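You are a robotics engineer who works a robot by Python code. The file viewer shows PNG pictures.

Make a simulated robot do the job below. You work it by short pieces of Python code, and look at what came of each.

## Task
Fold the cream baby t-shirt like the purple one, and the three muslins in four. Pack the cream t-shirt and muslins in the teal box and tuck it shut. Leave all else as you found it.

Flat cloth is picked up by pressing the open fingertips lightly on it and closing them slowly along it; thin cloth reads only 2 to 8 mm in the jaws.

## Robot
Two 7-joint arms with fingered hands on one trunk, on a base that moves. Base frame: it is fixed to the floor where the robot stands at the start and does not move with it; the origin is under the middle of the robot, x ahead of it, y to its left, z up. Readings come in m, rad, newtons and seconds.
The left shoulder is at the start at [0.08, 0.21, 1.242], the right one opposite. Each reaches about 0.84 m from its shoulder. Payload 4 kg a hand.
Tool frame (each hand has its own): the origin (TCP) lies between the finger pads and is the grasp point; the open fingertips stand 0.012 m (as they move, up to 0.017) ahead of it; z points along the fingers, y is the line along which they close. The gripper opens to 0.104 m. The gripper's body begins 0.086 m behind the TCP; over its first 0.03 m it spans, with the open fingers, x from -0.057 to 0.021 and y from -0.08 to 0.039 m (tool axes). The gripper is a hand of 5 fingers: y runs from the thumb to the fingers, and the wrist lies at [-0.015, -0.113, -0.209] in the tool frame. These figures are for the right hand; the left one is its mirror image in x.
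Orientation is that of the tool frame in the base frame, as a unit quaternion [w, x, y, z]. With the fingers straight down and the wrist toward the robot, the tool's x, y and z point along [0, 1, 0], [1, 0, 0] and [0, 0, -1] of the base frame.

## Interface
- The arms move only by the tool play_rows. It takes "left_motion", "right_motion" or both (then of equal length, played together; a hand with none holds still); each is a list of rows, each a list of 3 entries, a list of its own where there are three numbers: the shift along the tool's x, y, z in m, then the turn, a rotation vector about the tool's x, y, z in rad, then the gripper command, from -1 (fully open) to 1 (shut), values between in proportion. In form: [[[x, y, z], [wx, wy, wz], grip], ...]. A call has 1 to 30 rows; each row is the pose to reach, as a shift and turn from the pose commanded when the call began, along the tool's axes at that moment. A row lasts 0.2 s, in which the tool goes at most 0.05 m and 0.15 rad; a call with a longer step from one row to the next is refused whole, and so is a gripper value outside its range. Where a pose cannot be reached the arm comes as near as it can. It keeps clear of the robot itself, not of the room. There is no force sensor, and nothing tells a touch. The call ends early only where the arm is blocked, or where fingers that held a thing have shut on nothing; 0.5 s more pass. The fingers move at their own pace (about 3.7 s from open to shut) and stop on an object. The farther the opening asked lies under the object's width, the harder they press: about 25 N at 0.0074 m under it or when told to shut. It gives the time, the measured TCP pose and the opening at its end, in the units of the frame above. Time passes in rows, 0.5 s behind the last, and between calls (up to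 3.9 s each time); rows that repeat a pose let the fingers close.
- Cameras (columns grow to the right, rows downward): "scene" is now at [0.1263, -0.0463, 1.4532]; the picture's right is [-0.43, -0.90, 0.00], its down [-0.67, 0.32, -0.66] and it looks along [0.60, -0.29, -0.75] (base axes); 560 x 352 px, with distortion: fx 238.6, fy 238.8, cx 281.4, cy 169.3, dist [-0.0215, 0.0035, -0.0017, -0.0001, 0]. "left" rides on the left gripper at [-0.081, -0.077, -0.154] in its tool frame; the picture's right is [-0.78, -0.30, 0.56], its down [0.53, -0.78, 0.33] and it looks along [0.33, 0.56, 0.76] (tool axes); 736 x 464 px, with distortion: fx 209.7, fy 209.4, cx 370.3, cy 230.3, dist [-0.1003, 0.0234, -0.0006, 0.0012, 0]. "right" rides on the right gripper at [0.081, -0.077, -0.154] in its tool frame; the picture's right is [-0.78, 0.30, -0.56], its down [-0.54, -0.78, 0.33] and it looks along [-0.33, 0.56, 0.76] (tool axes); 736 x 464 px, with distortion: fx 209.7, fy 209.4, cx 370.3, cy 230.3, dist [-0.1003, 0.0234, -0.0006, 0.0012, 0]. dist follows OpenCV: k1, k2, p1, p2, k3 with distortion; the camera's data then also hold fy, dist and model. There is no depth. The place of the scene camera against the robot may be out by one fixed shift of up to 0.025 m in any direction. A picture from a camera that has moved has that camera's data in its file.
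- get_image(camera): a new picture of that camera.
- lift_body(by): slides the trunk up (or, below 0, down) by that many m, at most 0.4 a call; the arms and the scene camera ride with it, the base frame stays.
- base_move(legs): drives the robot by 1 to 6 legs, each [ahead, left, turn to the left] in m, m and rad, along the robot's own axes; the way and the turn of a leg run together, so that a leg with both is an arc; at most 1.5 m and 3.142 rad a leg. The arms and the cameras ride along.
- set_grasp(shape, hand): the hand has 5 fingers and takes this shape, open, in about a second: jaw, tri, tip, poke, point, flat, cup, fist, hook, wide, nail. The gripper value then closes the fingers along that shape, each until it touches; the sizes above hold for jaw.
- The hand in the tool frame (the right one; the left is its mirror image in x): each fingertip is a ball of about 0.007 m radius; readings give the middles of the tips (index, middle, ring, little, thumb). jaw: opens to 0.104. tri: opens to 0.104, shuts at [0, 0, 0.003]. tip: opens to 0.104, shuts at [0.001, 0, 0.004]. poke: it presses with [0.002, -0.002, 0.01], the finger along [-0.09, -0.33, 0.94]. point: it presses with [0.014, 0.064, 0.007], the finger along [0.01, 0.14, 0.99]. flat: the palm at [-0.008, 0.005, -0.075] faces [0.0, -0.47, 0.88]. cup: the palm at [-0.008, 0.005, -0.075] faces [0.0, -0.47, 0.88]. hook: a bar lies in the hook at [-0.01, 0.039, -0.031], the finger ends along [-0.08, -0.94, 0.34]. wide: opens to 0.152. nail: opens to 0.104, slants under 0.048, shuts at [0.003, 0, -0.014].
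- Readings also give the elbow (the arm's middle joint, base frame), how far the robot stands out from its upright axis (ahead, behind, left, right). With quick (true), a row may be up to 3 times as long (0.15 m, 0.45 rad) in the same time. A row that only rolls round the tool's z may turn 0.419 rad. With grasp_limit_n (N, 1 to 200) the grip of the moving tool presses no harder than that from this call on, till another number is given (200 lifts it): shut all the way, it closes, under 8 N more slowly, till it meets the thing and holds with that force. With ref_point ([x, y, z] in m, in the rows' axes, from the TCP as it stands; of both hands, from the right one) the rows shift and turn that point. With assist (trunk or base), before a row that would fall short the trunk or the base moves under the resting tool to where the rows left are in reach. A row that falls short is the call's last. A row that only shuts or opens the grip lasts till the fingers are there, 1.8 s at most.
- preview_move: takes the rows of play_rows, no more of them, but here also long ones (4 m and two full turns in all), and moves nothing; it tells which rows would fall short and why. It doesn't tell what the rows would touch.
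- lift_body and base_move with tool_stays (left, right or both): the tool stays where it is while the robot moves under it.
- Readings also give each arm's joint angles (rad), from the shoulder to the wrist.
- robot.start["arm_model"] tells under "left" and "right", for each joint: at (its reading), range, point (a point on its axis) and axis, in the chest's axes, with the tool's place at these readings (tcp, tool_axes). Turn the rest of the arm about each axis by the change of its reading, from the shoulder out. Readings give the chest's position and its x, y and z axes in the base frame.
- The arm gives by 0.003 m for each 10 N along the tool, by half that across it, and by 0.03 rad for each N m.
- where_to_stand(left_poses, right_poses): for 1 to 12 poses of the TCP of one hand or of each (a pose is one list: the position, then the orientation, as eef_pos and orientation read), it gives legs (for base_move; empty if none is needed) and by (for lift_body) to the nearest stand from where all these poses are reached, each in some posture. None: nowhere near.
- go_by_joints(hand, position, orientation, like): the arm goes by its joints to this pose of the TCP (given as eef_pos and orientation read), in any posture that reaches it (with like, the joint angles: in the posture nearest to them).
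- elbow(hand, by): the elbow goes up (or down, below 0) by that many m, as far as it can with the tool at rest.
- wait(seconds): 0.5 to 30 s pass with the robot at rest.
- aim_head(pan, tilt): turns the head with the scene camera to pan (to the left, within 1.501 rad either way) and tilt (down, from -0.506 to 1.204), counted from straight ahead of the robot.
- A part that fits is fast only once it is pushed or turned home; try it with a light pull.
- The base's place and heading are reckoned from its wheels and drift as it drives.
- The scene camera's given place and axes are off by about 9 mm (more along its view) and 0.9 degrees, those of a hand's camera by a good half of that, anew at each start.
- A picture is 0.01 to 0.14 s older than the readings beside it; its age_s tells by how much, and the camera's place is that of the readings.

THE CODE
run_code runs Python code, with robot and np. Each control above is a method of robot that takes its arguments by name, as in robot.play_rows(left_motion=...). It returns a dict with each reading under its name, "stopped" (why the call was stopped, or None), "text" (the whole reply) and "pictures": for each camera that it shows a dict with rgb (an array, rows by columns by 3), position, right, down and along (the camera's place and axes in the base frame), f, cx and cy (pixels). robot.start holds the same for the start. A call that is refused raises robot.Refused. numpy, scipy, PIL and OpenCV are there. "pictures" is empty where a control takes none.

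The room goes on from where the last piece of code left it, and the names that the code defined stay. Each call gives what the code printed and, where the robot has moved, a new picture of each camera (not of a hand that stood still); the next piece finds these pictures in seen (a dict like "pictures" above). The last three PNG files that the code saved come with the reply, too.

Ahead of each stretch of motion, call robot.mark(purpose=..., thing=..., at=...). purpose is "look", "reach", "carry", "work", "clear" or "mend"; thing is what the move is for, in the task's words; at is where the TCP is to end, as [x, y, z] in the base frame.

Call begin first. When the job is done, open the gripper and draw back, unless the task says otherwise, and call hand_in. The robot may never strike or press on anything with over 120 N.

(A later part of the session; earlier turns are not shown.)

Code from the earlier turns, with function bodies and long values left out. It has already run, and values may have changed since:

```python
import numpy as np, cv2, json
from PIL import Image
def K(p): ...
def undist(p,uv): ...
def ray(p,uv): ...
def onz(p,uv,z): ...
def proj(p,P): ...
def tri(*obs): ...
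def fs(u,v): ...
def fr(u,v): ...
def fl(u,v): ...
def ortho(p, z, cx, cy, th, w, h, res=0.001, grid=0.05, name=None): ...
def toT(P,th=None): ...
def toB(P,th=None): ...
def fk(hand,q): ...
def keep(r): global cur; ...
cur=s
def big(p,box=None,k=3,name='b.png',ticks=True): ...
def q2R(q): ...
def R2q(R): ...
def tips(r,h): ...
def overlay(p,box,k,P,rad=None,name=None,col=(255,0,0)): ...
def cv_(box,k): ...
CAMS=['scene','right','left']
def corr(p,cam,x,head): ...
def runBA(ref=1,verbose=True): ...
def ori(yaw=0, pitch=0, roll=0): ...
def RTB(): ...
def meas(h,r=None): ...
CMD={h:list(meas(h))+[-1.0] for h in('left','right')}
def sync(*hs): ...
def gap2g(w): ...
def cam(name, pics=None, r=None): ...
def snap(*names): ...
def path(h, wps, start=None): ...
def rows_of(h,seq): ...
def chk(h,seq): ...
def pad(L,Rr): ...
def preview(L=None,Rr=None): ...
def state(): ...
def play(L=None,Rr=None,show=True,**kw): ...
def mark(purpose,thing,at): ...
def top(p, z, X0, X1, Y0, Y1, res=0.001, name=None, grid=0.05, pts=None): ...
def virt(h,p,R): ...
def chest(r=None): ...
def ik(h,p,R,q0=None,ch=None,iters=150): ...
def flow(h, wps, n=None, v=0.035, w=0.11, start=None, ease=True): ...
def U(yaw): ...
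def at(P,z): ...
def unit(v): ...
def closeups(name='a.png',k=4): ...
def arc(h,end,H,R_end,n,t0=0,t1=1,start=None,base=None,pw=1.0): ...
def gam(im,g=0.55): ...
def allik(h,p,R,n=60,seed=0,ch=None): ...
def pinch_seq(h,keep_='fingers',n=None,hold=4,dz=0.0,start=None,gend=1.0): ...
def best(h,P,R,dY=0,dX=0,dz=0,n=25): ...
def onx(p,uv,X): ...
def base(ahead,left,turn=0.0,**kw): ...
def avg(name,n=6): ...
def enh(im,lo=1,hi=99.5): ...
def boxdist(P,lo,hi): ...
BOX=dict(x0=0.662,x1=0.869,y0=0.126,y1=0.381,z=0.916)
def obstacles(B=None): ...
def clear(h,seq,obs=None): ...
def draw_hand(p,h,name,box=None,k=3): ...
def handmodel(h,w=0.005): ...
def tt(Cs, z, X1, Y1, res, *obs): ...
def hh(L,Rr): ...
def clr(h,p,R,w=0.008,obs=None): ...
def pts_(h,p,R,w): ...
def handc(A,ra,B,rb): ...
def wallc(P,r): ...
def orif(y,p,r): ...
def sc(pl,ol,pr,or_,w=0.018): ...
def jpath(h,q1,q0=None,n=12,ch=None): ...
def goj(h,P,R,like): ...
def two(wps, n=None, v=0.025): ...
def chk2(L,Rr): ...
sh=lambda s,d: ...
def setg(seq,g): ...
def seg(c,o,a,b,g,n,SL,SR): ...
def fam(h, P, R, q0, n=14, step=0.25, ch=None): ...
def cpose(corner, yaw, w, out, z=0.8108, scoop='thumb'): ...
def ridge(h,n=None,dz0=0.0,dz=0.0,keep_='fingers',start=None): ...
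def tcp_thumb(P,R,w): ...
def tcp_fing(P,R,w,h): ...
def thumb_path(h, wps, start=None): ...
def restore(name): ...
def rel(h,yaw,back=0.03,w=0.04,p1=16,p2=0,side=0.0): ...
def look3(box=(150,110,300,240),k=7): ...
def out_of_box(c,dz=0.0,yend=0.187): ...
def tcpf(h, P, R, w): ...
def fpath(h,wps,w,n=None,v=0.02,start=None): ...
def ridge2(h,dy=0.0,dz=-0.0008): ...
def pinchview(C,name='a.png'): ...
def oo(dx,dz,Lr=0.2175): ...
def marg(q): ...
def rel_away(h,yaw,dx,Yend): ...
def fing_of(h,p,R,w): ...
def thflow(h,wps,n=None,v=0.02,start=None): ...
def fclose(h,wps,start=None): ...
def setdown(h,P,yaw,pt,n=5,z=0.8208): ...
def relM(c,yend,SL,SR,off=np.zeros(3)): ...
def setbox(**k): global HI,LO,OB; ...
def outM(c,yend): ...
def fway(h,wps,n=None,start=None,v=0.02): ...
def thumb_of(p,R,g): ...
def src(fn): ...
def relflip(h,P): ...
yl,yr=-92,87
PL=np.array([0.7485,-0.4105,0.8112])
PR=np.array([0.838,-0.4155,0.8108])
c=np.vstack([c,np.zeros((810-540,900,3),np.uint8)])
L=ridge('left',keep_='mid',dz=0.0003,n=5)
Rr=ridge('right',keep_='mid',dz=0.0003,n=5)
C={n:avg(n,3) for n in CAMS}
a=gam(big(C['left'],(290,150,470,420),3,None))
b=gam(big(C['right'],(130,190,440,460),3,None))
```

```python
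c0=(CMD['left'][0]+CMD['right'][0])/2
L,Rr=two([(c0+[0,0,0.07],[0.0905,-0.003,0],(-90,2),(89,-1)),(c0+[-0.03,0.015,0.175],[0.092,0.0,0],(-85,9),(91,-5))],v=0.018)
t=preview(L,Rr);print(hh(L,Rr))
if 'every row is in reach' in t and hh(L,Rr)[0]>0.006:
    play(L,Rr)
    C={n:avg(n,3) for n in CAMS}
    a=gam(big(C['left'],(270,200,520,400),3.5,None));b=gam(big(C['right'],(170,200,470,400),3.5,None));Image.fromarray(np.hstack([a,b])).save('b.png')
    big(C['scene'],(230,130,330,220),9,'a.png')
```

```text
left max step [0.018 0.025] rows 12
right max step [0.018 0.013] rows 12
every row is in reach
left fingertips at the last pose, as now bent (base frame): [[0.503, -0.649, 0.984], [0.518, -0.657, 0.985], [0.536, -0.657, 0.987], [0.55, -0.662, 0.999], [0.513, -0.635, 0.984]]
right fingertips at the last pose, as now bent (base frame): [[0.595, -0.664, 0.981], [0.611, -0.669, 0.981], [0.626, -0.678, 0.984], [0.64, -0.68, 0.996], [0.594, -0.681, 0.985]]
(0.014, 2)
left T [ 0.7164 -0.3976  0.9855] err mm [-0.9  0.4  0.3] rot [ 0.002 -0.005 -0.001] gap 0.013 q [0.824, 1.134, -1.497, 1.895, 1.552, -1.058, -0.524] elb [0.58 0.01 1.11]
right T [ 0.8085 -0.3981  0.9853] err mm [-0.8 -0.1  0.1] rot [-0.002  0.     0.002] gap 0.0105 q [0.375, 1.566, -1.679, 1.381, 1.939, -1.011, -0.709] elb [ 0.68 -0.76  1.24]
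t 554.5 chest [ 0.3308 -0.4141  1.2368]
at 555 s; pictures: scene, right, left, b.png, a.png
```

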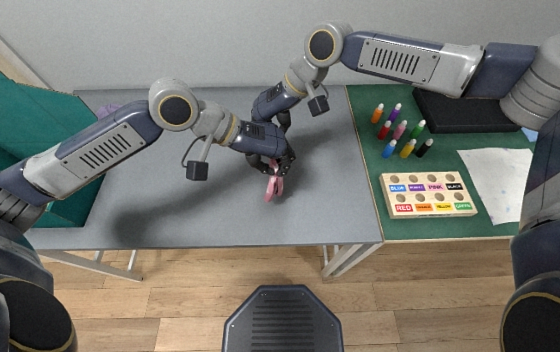

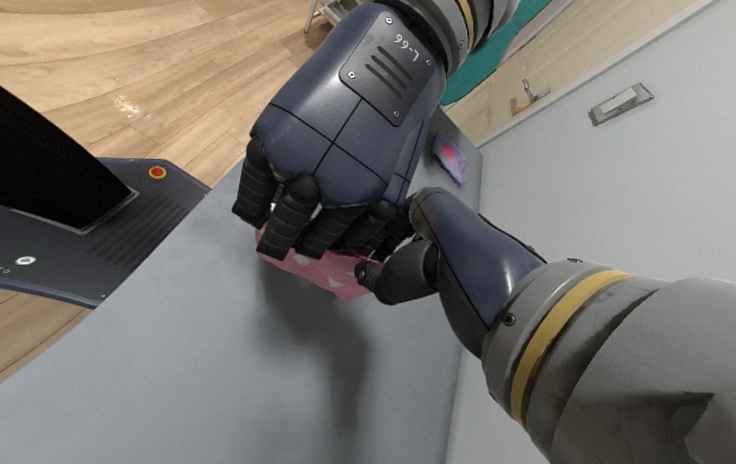

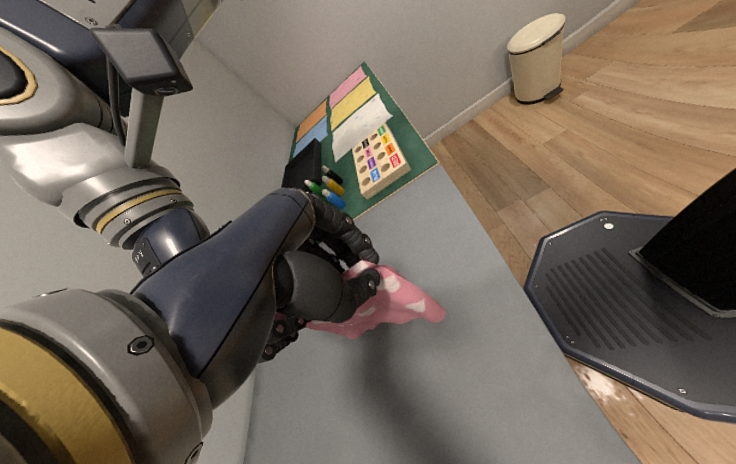

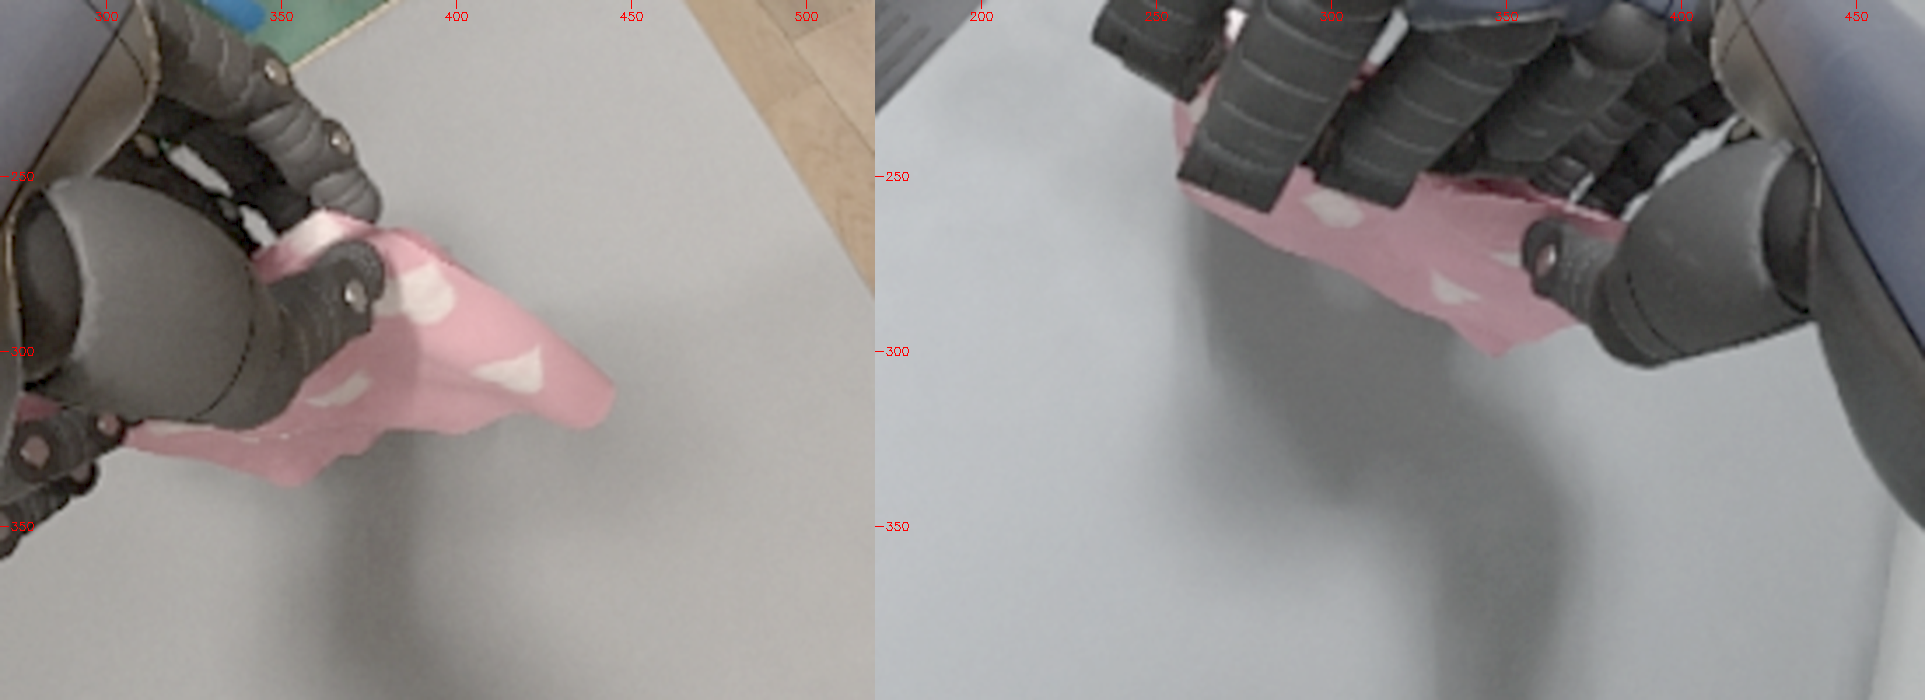

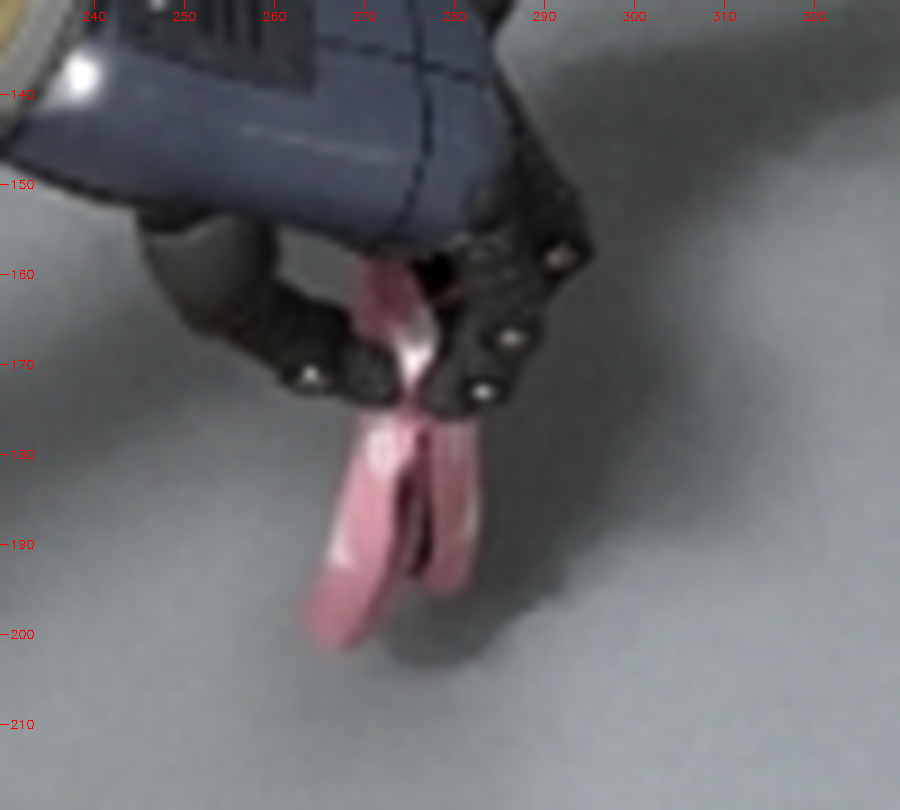

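```python
cp,cR=chest();DB=np.array([0.338-cp[0],0.105-cp[1],0]);print(DB)
o=[0.091,0,0]
carry=[(np.array([0.757,0.17,1.04])-DB,[0.092,0,0],(-81,15),(91,-8,-3)),(np.array([0.750,0.228,1.075])-DB,o,(-78,18,3),(92,-9,-6))]
layP1=[([0.754,0.305,1.065],[0.091,0,0.005],(-77,15,3),(92,-6,-6)),([0.755,0.340,1.018],[0.091,0,0.010],(-77,3,5),(93,2,-7)),([0.755,0.345,0.978],[0.091,0,0.008],(-77,-10,5),(93,10,-7))]
layP2=[([0.755,0.341,0.958],[0.091,0,0.006],(-78,-13,6),(94,13,-7)),([0.755,0.315,0.946],[0.091,0,0.004],(-79,-14,7),(95,13,-7)),([0.755,0.278,0.931],[0.091,0,0.002],(-79,-13,7),(95,9,-7)),([0.755,0.243,0.904],[0.091,0,0],(-79,-11,7),(95,2,-7)),([0.755,0.216,0.877],[0.091,0,0],(-79,-6,7),(95,-7,-7))]
L,Rr=two(carry+[(np.array(c)-DB,o_,a,b) for c,o_,a,b in layP1+layP2]);n0=len(two(carry)[0])
t=preview(L,Rr);print(hh(L,Rr),chk2(sh(L[n0:],DB),sh(Rr[n0:],DB)))
Lc,Rc_=two(carry);print([chk2(sh([Lc[-1]],DB*f_),sh([Rc_[-1]],DB*f_)) for f_ in(0.5,0.65,0.8,0.9,1)])
```

```text
[0.0072 0.5191 0.    ]
left max step [0.031 0.139] rows 22
right max step [0.029 0.087] rows 22
every row is in reach
left fingertips at the last pose, as now bent (base frame): [[0.527, -0.556, 0.873], [0.543, -0.562, 0.874], [0.56, -0.561, 0.88], [0.572, -0.566, 0.893], [0.534, -0.542, 0.878]]
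right fingertips at the last pose, as now bent (base frame): [[0.616, -0.57, 0.872], [0.632, -0.574, 0.874], [0.647, -0.582, 0.879], [0.66, -0.582, 0.893], [0.616, -0.587, 0.876]]
(0.009, 13) [0.022  0.0066 0.0085]
[array([0.1307, 0.031 , 0.0103]), array([0.1055, 0.0208, 0.0103]), array([0.1041, 0.0188, 0.0103]), array([0.1016, 0.018 , 0.0103]), array([0.1009, 0.0173, 0.0103])]
at 555 s; pictures: scene
```

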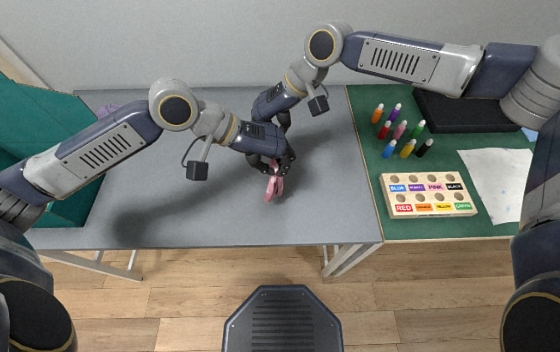

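```python
L,Rr=two(carry);mark('carry','folded pink muslin into the teal box',(0.755,0.216,0.877));play(L,Rr)
base(0.0,float(DB[1]))
C={n:avg(n,3) for n in CAMS}
B=BOX;BOXP=np.array([[B['x0'],B['y0'],.916],[B['x1'],B['y0'],.916],[B['x1'],B['y1'],.916],[B['x0'],B['y1'],.916],[B['x0'],B['y0'],.801],[B['x0'],B['y1'],.801]])
overlay(C['scene'],(130,100,330,260),6,BOXP,name='a.png');overlay(C['left'],(300,200,600,464),3.5,BOXP,name='b.png');overlay(C['right'],(130,150,480,464),3,BOXP,name='c.png');
```

```text
left T [ 0.6968 -0.2907  1.0754] err mm [-0.4  0.4  0.4] rot [0.002 0.    0.002] gap 0.013 q [1.297, 1.134, -1.281, 2.087, 1.85, -1.222, -0.675] elb [0.46 0.06 1.11]
right T [ 0.7873 -0.2907  1.0743] err mm [-0.9  0.4 -0.7] rot [0.    0.003 0.002] gap 0.0105 q [0.047, 1.787, -1.632, 1.285, 1.904, -1.086, -0.447] elb [ 0.7  -0.66  1.3 ]
t 557.5 chest [ 0.3303 -0.4132  1.2381]
left T [0.6977 0.2361 1.0753] err mm [0. 0. 0.] rot [0. 0. 0.] gap 0.013 q [1.299, 1.134, -1.281, 2.087, 1.852, -1.222, -0.675] elb [0.46 0.58 1.11]
right T [0.7881 0.2363 1.0742] err mm [0. 0. 0.] rot [0. 0. 0.] gap 0.0105 q [0.047, 1.787, -1.632, 1.285, 1.904, -1.087, -0.447] elb [ 0.7  -0.13  1.3 ]
t 561.4 chest [0.3313 0.1128 1.2381]
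[0.3484, -0.0233, -0.393]
at 562 s; pictures: scene, right, left, a.png, b.png, c.png
```

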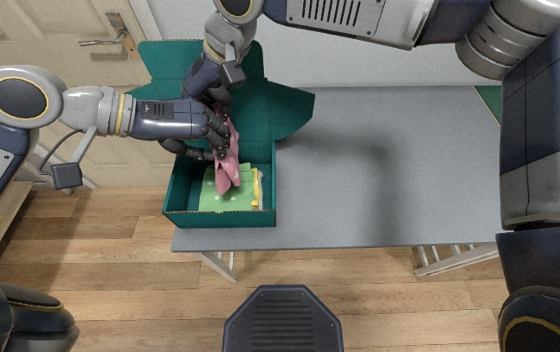

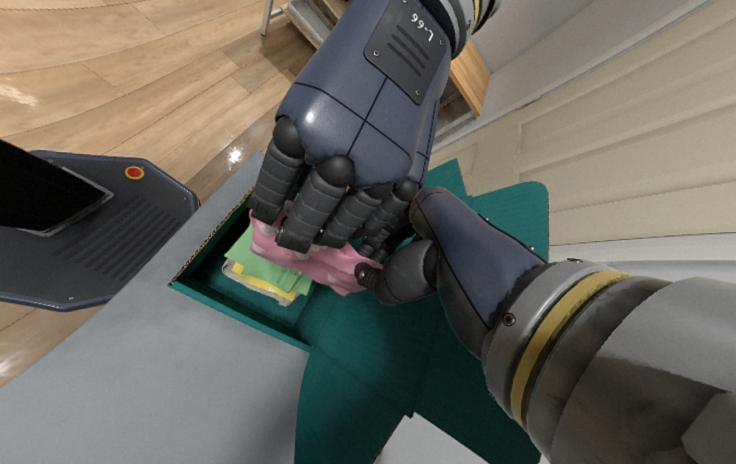

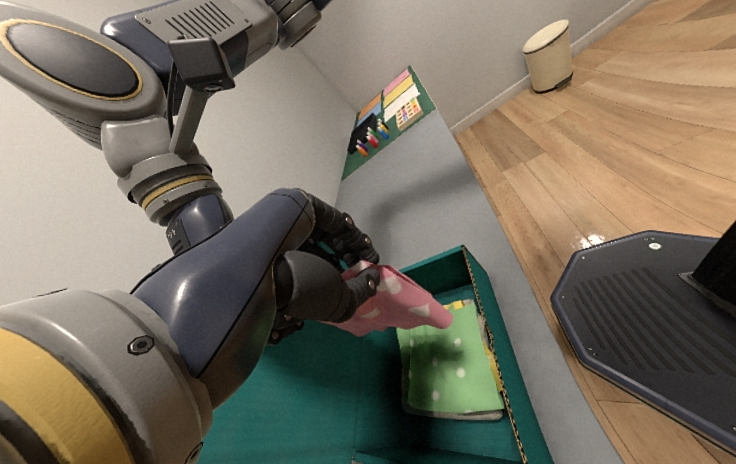

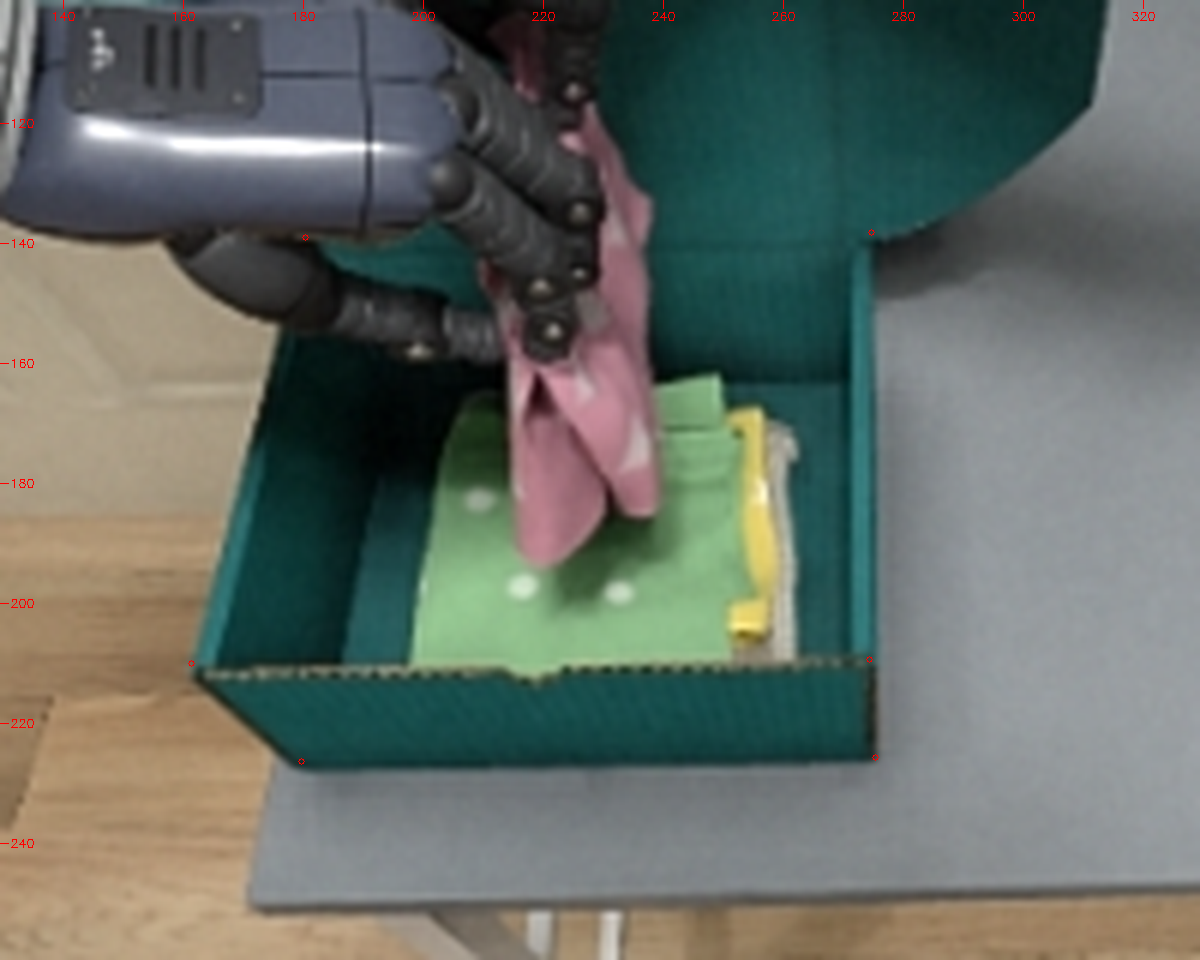

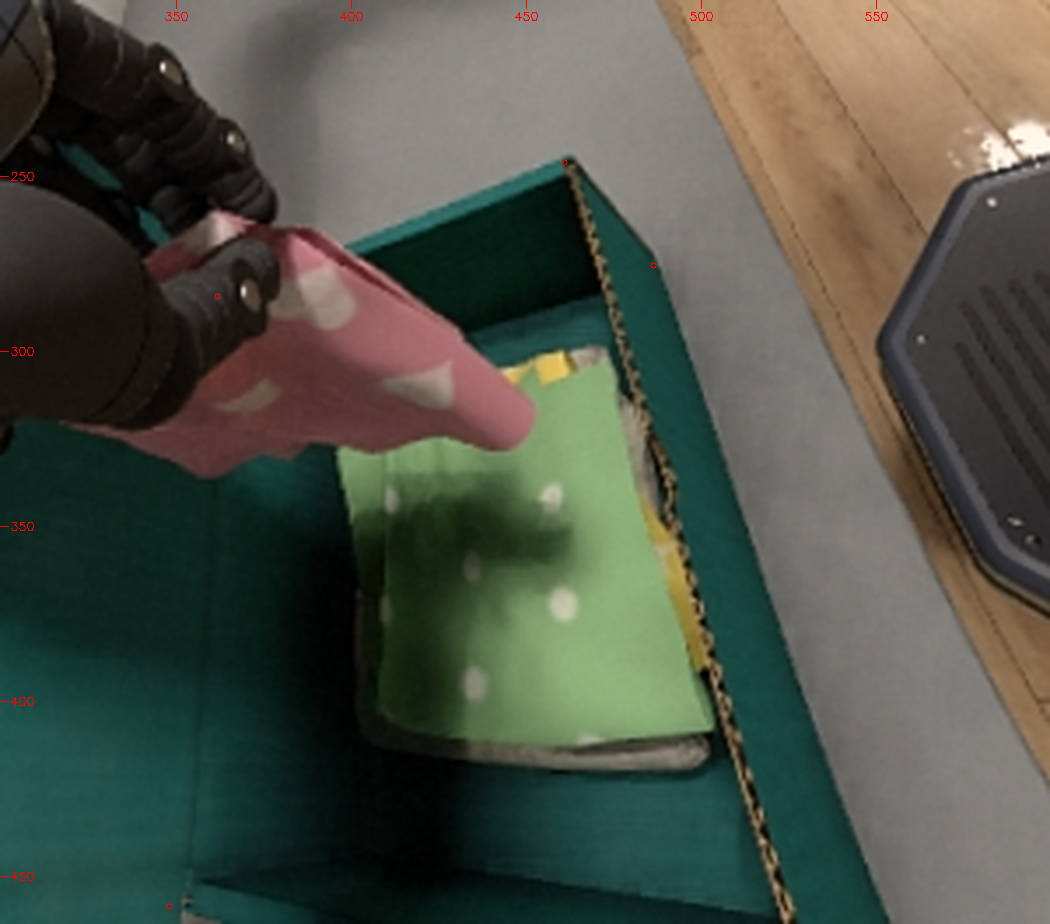

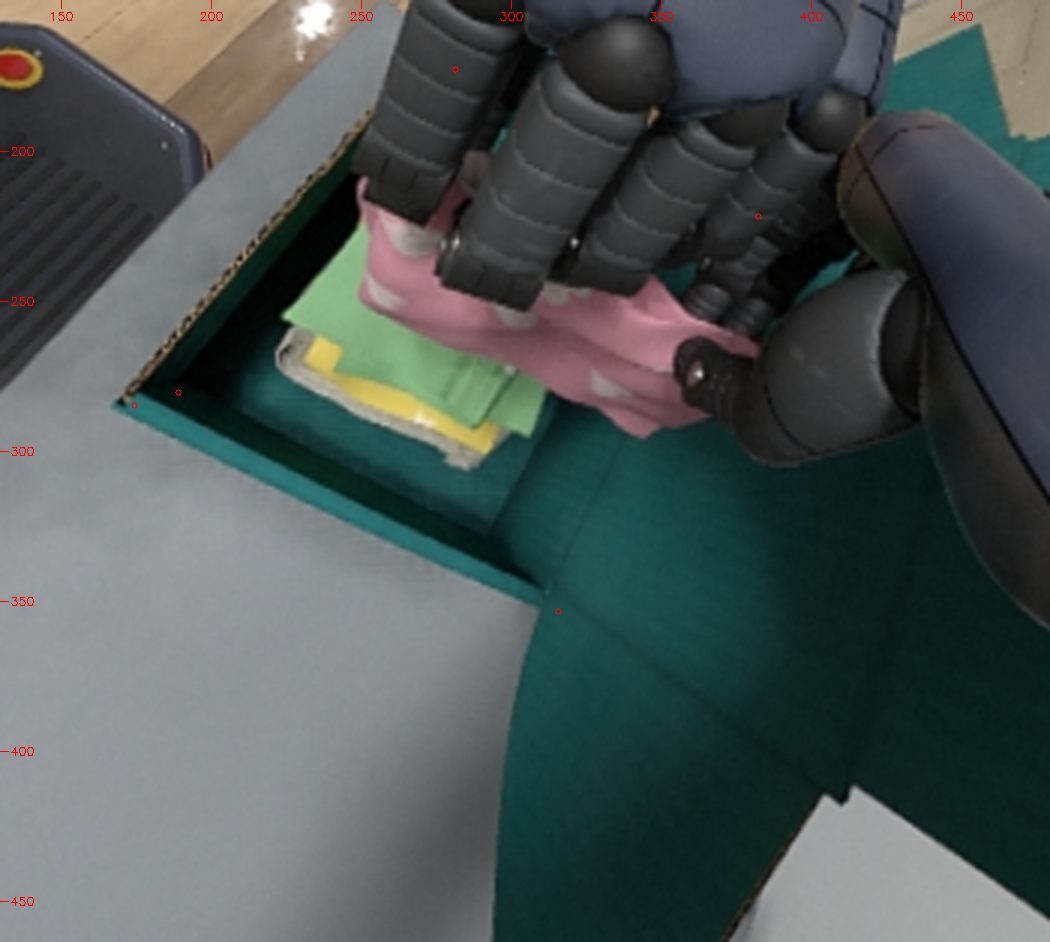

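```python
print('FR top',tri((C['scene'],(275.3,209.7)),(C['left'],(462,244)),(C['right'],(167,285))))
print('FL top',onz(C['scene'],(161.8,211.3),0.916))
print('BR top',tri((C['scene'],(275,139.5)),(C['right'],(310,352))))
print('green near right',tri((C['left'],(474,304)),(C['right'],(224,255))))
print('green far right inner',tri((C['scene'],(249.5,162)),(C['right'],(306,295)),))
print('green far right top',tri((C['scene'],(251,171)),(C['right'],(289,292)),))
print('green dot',tri((C['scene'],(216.7,197)),(C['left'],(460.5,372))),tri((C['scene'],(232.7,198.3)),(C['left'],(457,341.5))))
print('green left near',onz(C['left'],(503,409),0.85),'far',onz(C['left'],(409,402),0.85))
print('pink left half near',tri((C['scene'],(220,192.5)),(C['left'],(449,325))))
print('pink right half near',tri((C['scene'],(236,185)),(C['right'],(251,249))))
print('pink right half far',tri((C['scene'],(238,134)),(C['right'],(345,295))))
print('pink left half far',onx(C['left'],(358,336),0.82) if True else '')
```

```text
FR top (array([0.6565, 0.1279, 0.9194]), [0.0012, 0.0015, 0.0019])
FL top [0.6572 0.3865 0.916 ]
BR top (array([0.8506, 0.1296, 0.9304]), [0.0009, 0.0009])
green near right (array([0.6813, 0.1908, 0.8437]), [0.0022, 0.0022])
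green far right inner (array([0.8252, 0.2015, 0.8633]), [0.0009, 0.0009])
green far right top (array([0.7954, 0.1936, 0.8642]), [0.0029, 0.0029])
green dot (array([0.7227, 0.2849, 0.8501]), [0.0006, 0.0006]) (array([0.7214, 0.2431, 0.8451]), [0.0001, 0.0001])
green left near [0.6778 0.3271 0.85  ] far [0.8106 0.3214 0.85  ]
pink left half near (array([0.6865, 0.2497, 0.9506]), [0.0002, 0.0002])
pink right half near (array([0.7025, 0.2104, 0.9566]), [0.0042, 0.0042])
pink right half far (array([0.8375, 0.219 , 0.9701]), [0.0006, 0.0006])
pink left half far [0.82   0.2454 0.9608]
at 562 s; pictures: none, as the robot has not moved
```

```python
setbox(x0=.6565,x1=.8635,y0=.128,y1=.3865);Xc=0.7515
layP1=[([0.749,0.295,1.062],[0.091,0,0.004],(-77,15,3),(92,-6,-6)),([Xc,0.325,1.02],[0.091,0,0.004],(-77,3,5),(93,2,-7)),([Xc,0.328,0.978],[0.091,0,0.0],(-77,-10,5),(93,10,-7))]
L,Rr=two(layP1,v=0.018);t=preview(L,Rr);print(chk2(L,Rr))
if 'every row is in reach' in t and min(chk2(L,Rr))>0.006:
    play(L,Rr);C=look3()
```

```text
left max step [0.021 0.088] rows 10
right max step [0.021 0.054] rows 10
every row is in reach
left fingertips at the last pose, as now bent (base frame): [[0.77, 0.025, 0.973], [0.786, 0.019, 0.974], [0.803, 0.02, 0.979], [0.817, 0.014, 0.992], [0.777, 0.039, 0.979]]
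right fingertips at the last pose, as now bent (base frame): [[0.86, 0.012, 0.977], [0.876, 0.007, 0.979], [0.89, -0.003, 0.983], [0.901, -0.008, 0.997], [0.859, -0.005, 0.977]]
[0.0635 0.0123 0.0062]
left T [0.7068 0.3262 0.9778] err mm [ 0.8 -1.8 -0.2] rot [-0.001  0.002  0.006] gap 0.013 q [1.29, 1.246, -1.499, 2.014, 1.531, -1.349, -0.7] elb [0.47 0.6  1.14]
right T [0.7969 0.327  0.9784] err mm [-0.1 -1.   0.4] rot [ 0.001 -0.001 -0.001] gap 0.0105 q [-0.04, 1.442, -1.648, 1.169, 1.806, -0.667, -0.616] elb [ 0.71 -0.11  1.2 ]
t 564.9 chest [0.3314 0.1123 1.238 ]
at 565 s; pictures: scene, right, left, a.png, b.png
```

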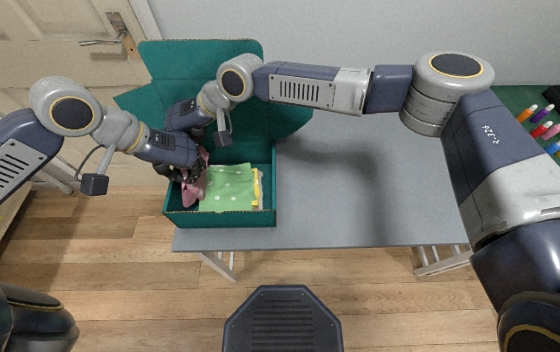

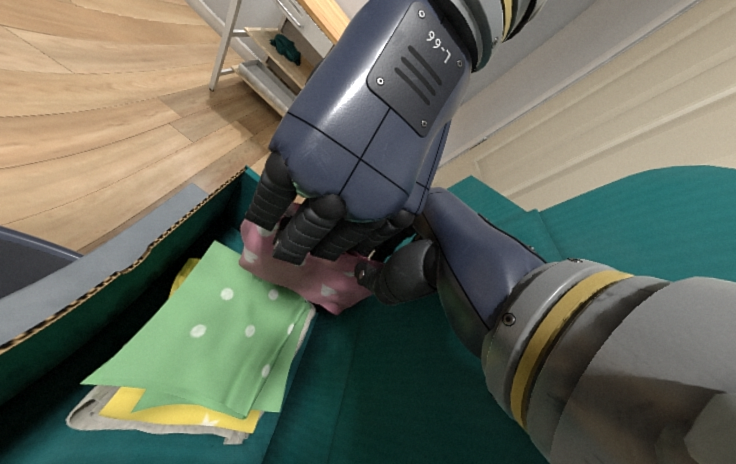

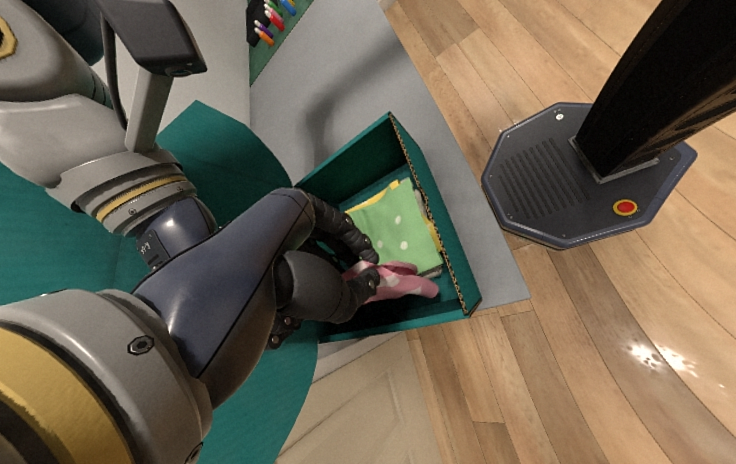

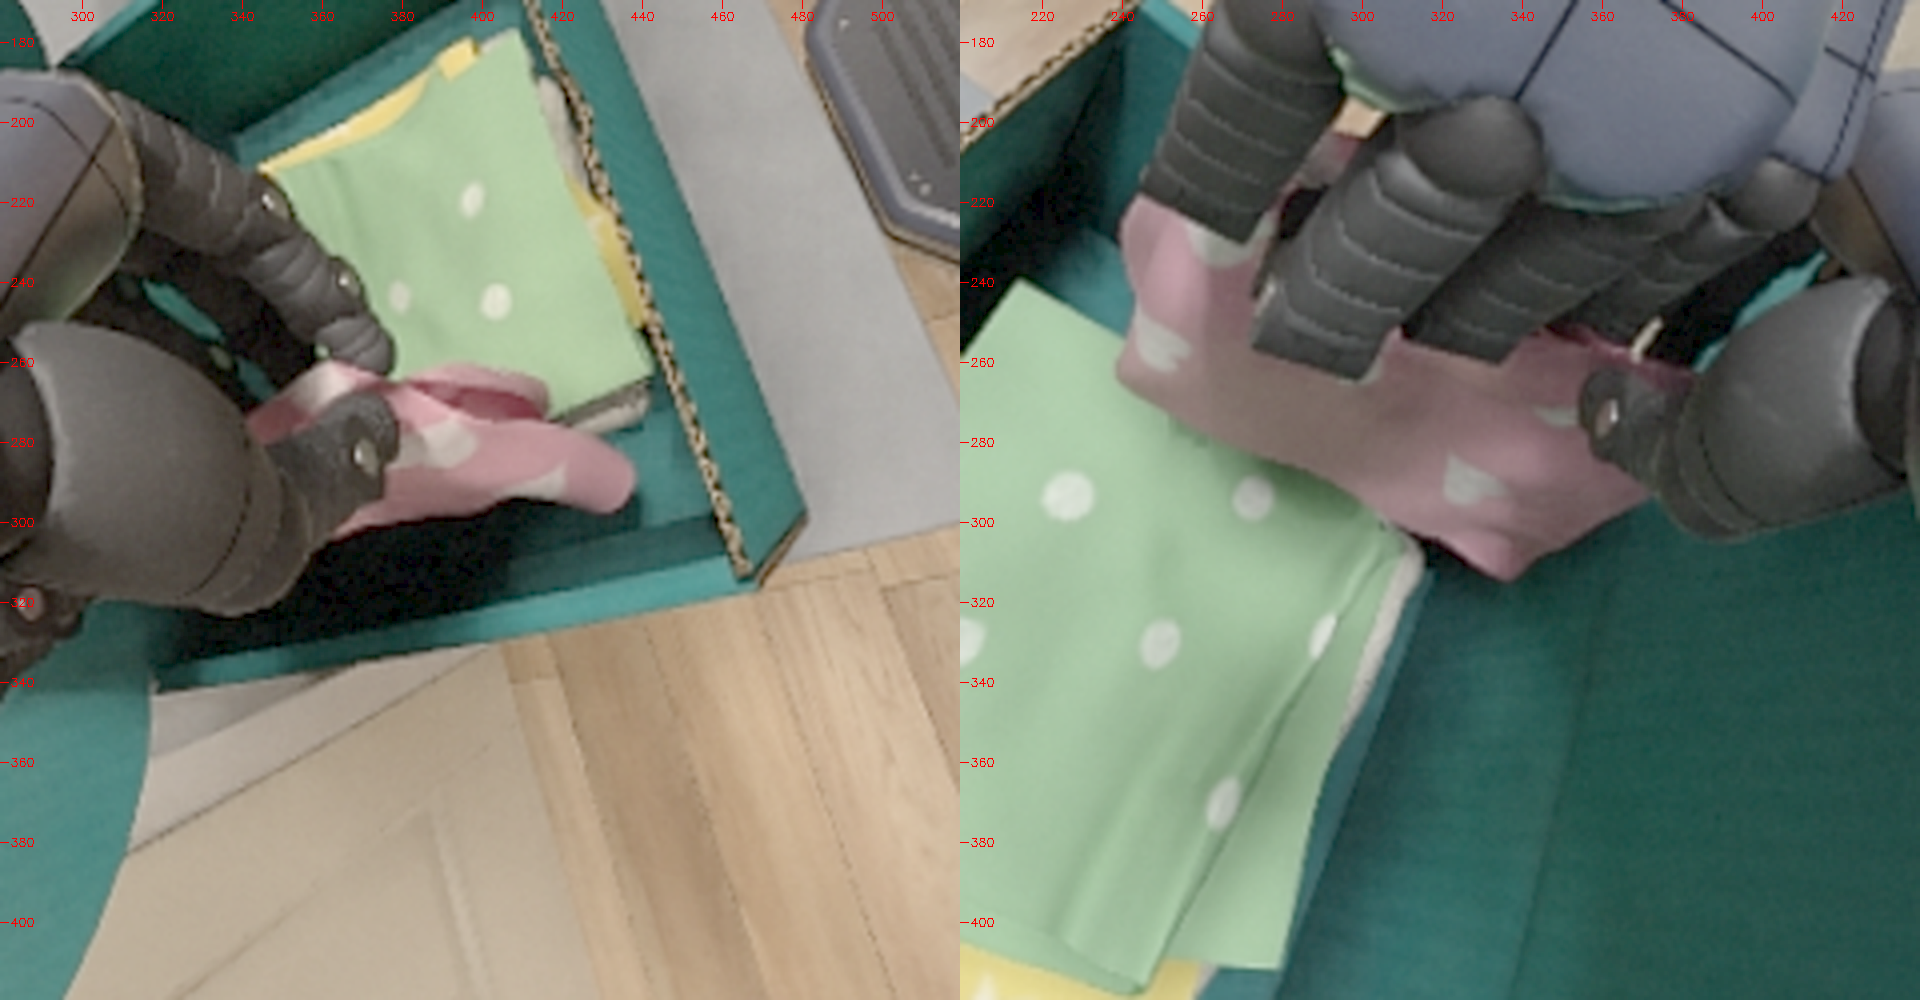

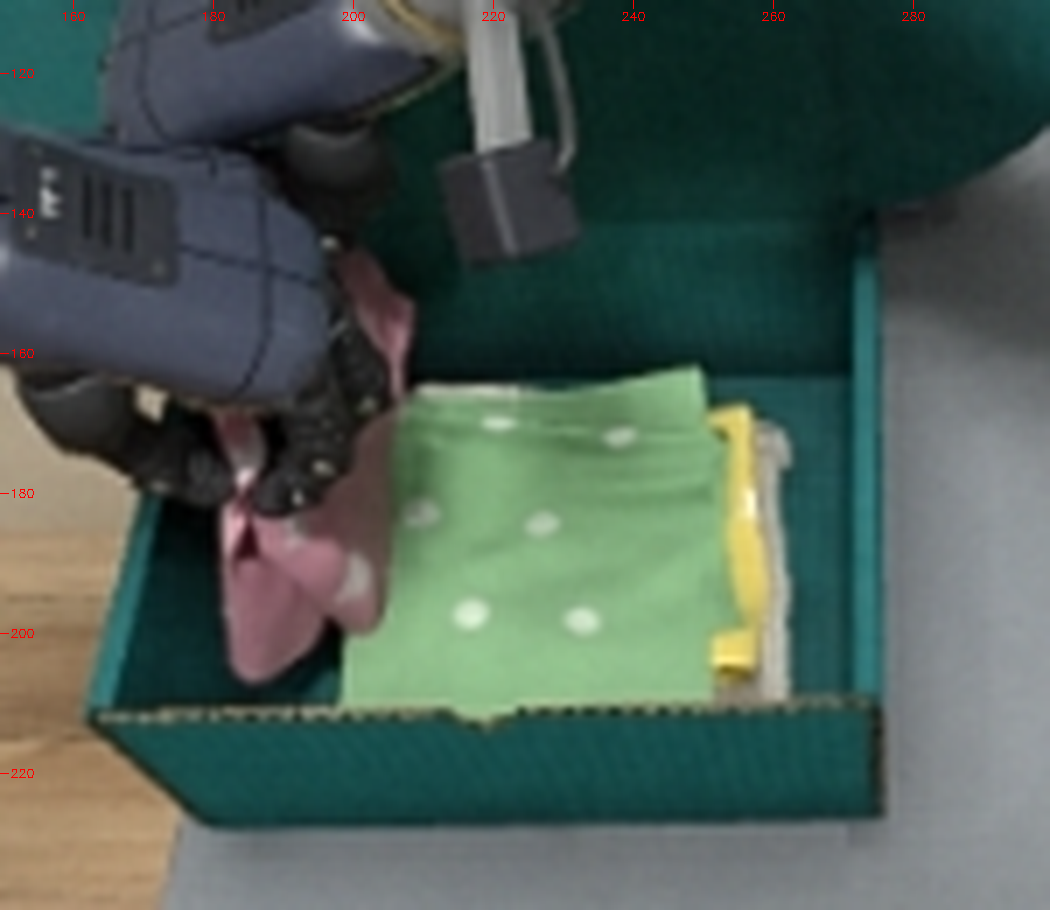

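```python
print('pink left half near',tri((C['scene'],(185,206)),(C['left'],(435,293))))
print('pink right half near',tri((C['scene'],(202,199)),(C['right'],(240,264)),(C['left'],(415,268))))
print('pink right half far',tri((C['scene'],(208.5,152.5)),(C['right'],(337,314))))
print('green dots',tri((C['scene'],(209.7,183)),(C['left'],(379.5,243.5)),(C['right'],(272.5,294))),tri((C['scene'],(216.7,197)),(C['left'],(403.5,245)),(C['right'],(226,293.5))))
print('green near left',tri((C['left'],(443,263)),(C['right'],(214,239))))
print('green far left',tri((C['scene'],(208,166)),(C['right'],(310,303))))
print('green far right top',tri((C['scene'],(251,172)),(C['right'],(246,417))),'inner',tri((C['scene'],(249.5,162)),(C['right'],(279,412))))
```

```text
pink left half near (array([0.6954, 0.3606, 0.859 ]), [0.001, 0.001])
pink right half near (array([0.7156, 0.3209, 0.8501]), [0.0028, 0.0038, 0.0013])
pink right half far (array([0.8347, 0.3103, 0.8947]), [0.0021, 0.0021])
green dots (array([0.7422, 0.2886, 0.8981]), [0.0059, 0.01, 0.011]) (array([0.7224, 0.2845, 0.8488]), [0.0016, 0.0013, 0.0026])
green near left (array([0.6759, 0.3265, 0.8493]), [0.0014, 0.0014])
green far left (array([0.8044, 0.3127, 0.875 ]), [0.0013, 0.0013])
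green far right top (array([0.7936, 0.1951, 0.8638]), [0.0022, 0.0022]) inner (array([0.8255, 0.2032, 0.8619]), [0.0005, 0.0005])
at 565 s; pictures: none, as the robot has not moved
```

```python
o=[0.091,0,0]
layP2=[([Xc,0.314,0.965],[0.091,0,0.002],(-78,-12,6),(94,12,-7)),([Xc,0.291,0.950],[0.091,0,0.003],(-79,-13,7),(95,12,-7)),([Xc,0.261,0.934],[0.091,0,0.003],(-79,-12,7),(95,8,-7)),([Xc,0.231,0.909],[0.091,0,0.004],(-79,-10,7),(95,2,-7)),([Xc,0.207,0.881],[0.091,0,0.006],(-79,-6,7),(95,-7,-7))]
L,Rr=two(layP2,v=0.014);t=preview(L,Rr);print(chk2(L,Rr))
if 'every row is in reach' in t and min(chk2(L,Rr))>0.0055:
    play(L,Rr);C=look3()
```

```text
left max step [0.015 0.023] rows 13
right max step [0.015 0.05 ] rows 13
every row is in reach
left fingertips at the last pose, as now bent (base frame): [[0.724, -0.087, 0.873], [0.74, -0.094, 0.875], [0.757, -0.093, 0.881], [0.769, -0.098, 0.894], [0.731, -0.073, 0.878]]
right fingertips at the last pose, as now bent (base frame): [[0.813, -0.101, 0.88], [0.83, -0.105, 0.881], [0.844, -0.113, 0.887], [0.857, -0.113, 0.9], [0.813, -0.117, 0.884]]
[0.0153 0.0069 0.0073]
left T [0.7067 0.2064 0.878 ] err mm [ 0.7 -0.6  0. ] rot [ 0.004 -0.004 -0.001] gap 0.013 q [1.038, 0.997, -1.791, 1.953, 1.091, -1.07, -0.482] elb [0.52 0.55 1.08]
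right T [0.7972 0.2061 0.8845] err mm [ 0.2 -0.9  0.5] rot [ 0.001 -0.     0.001] gap 0.0102 q [0.119, 1.408, -1.834, 1.267, 1.695, -0.766, -0.637] elb [ 0.7  -0.15  1.2 ]
t 568.8 chest [0.3315 0.1117 1.2376]
at 569 s; pictures: scene, right, left, a.png, b.png
```

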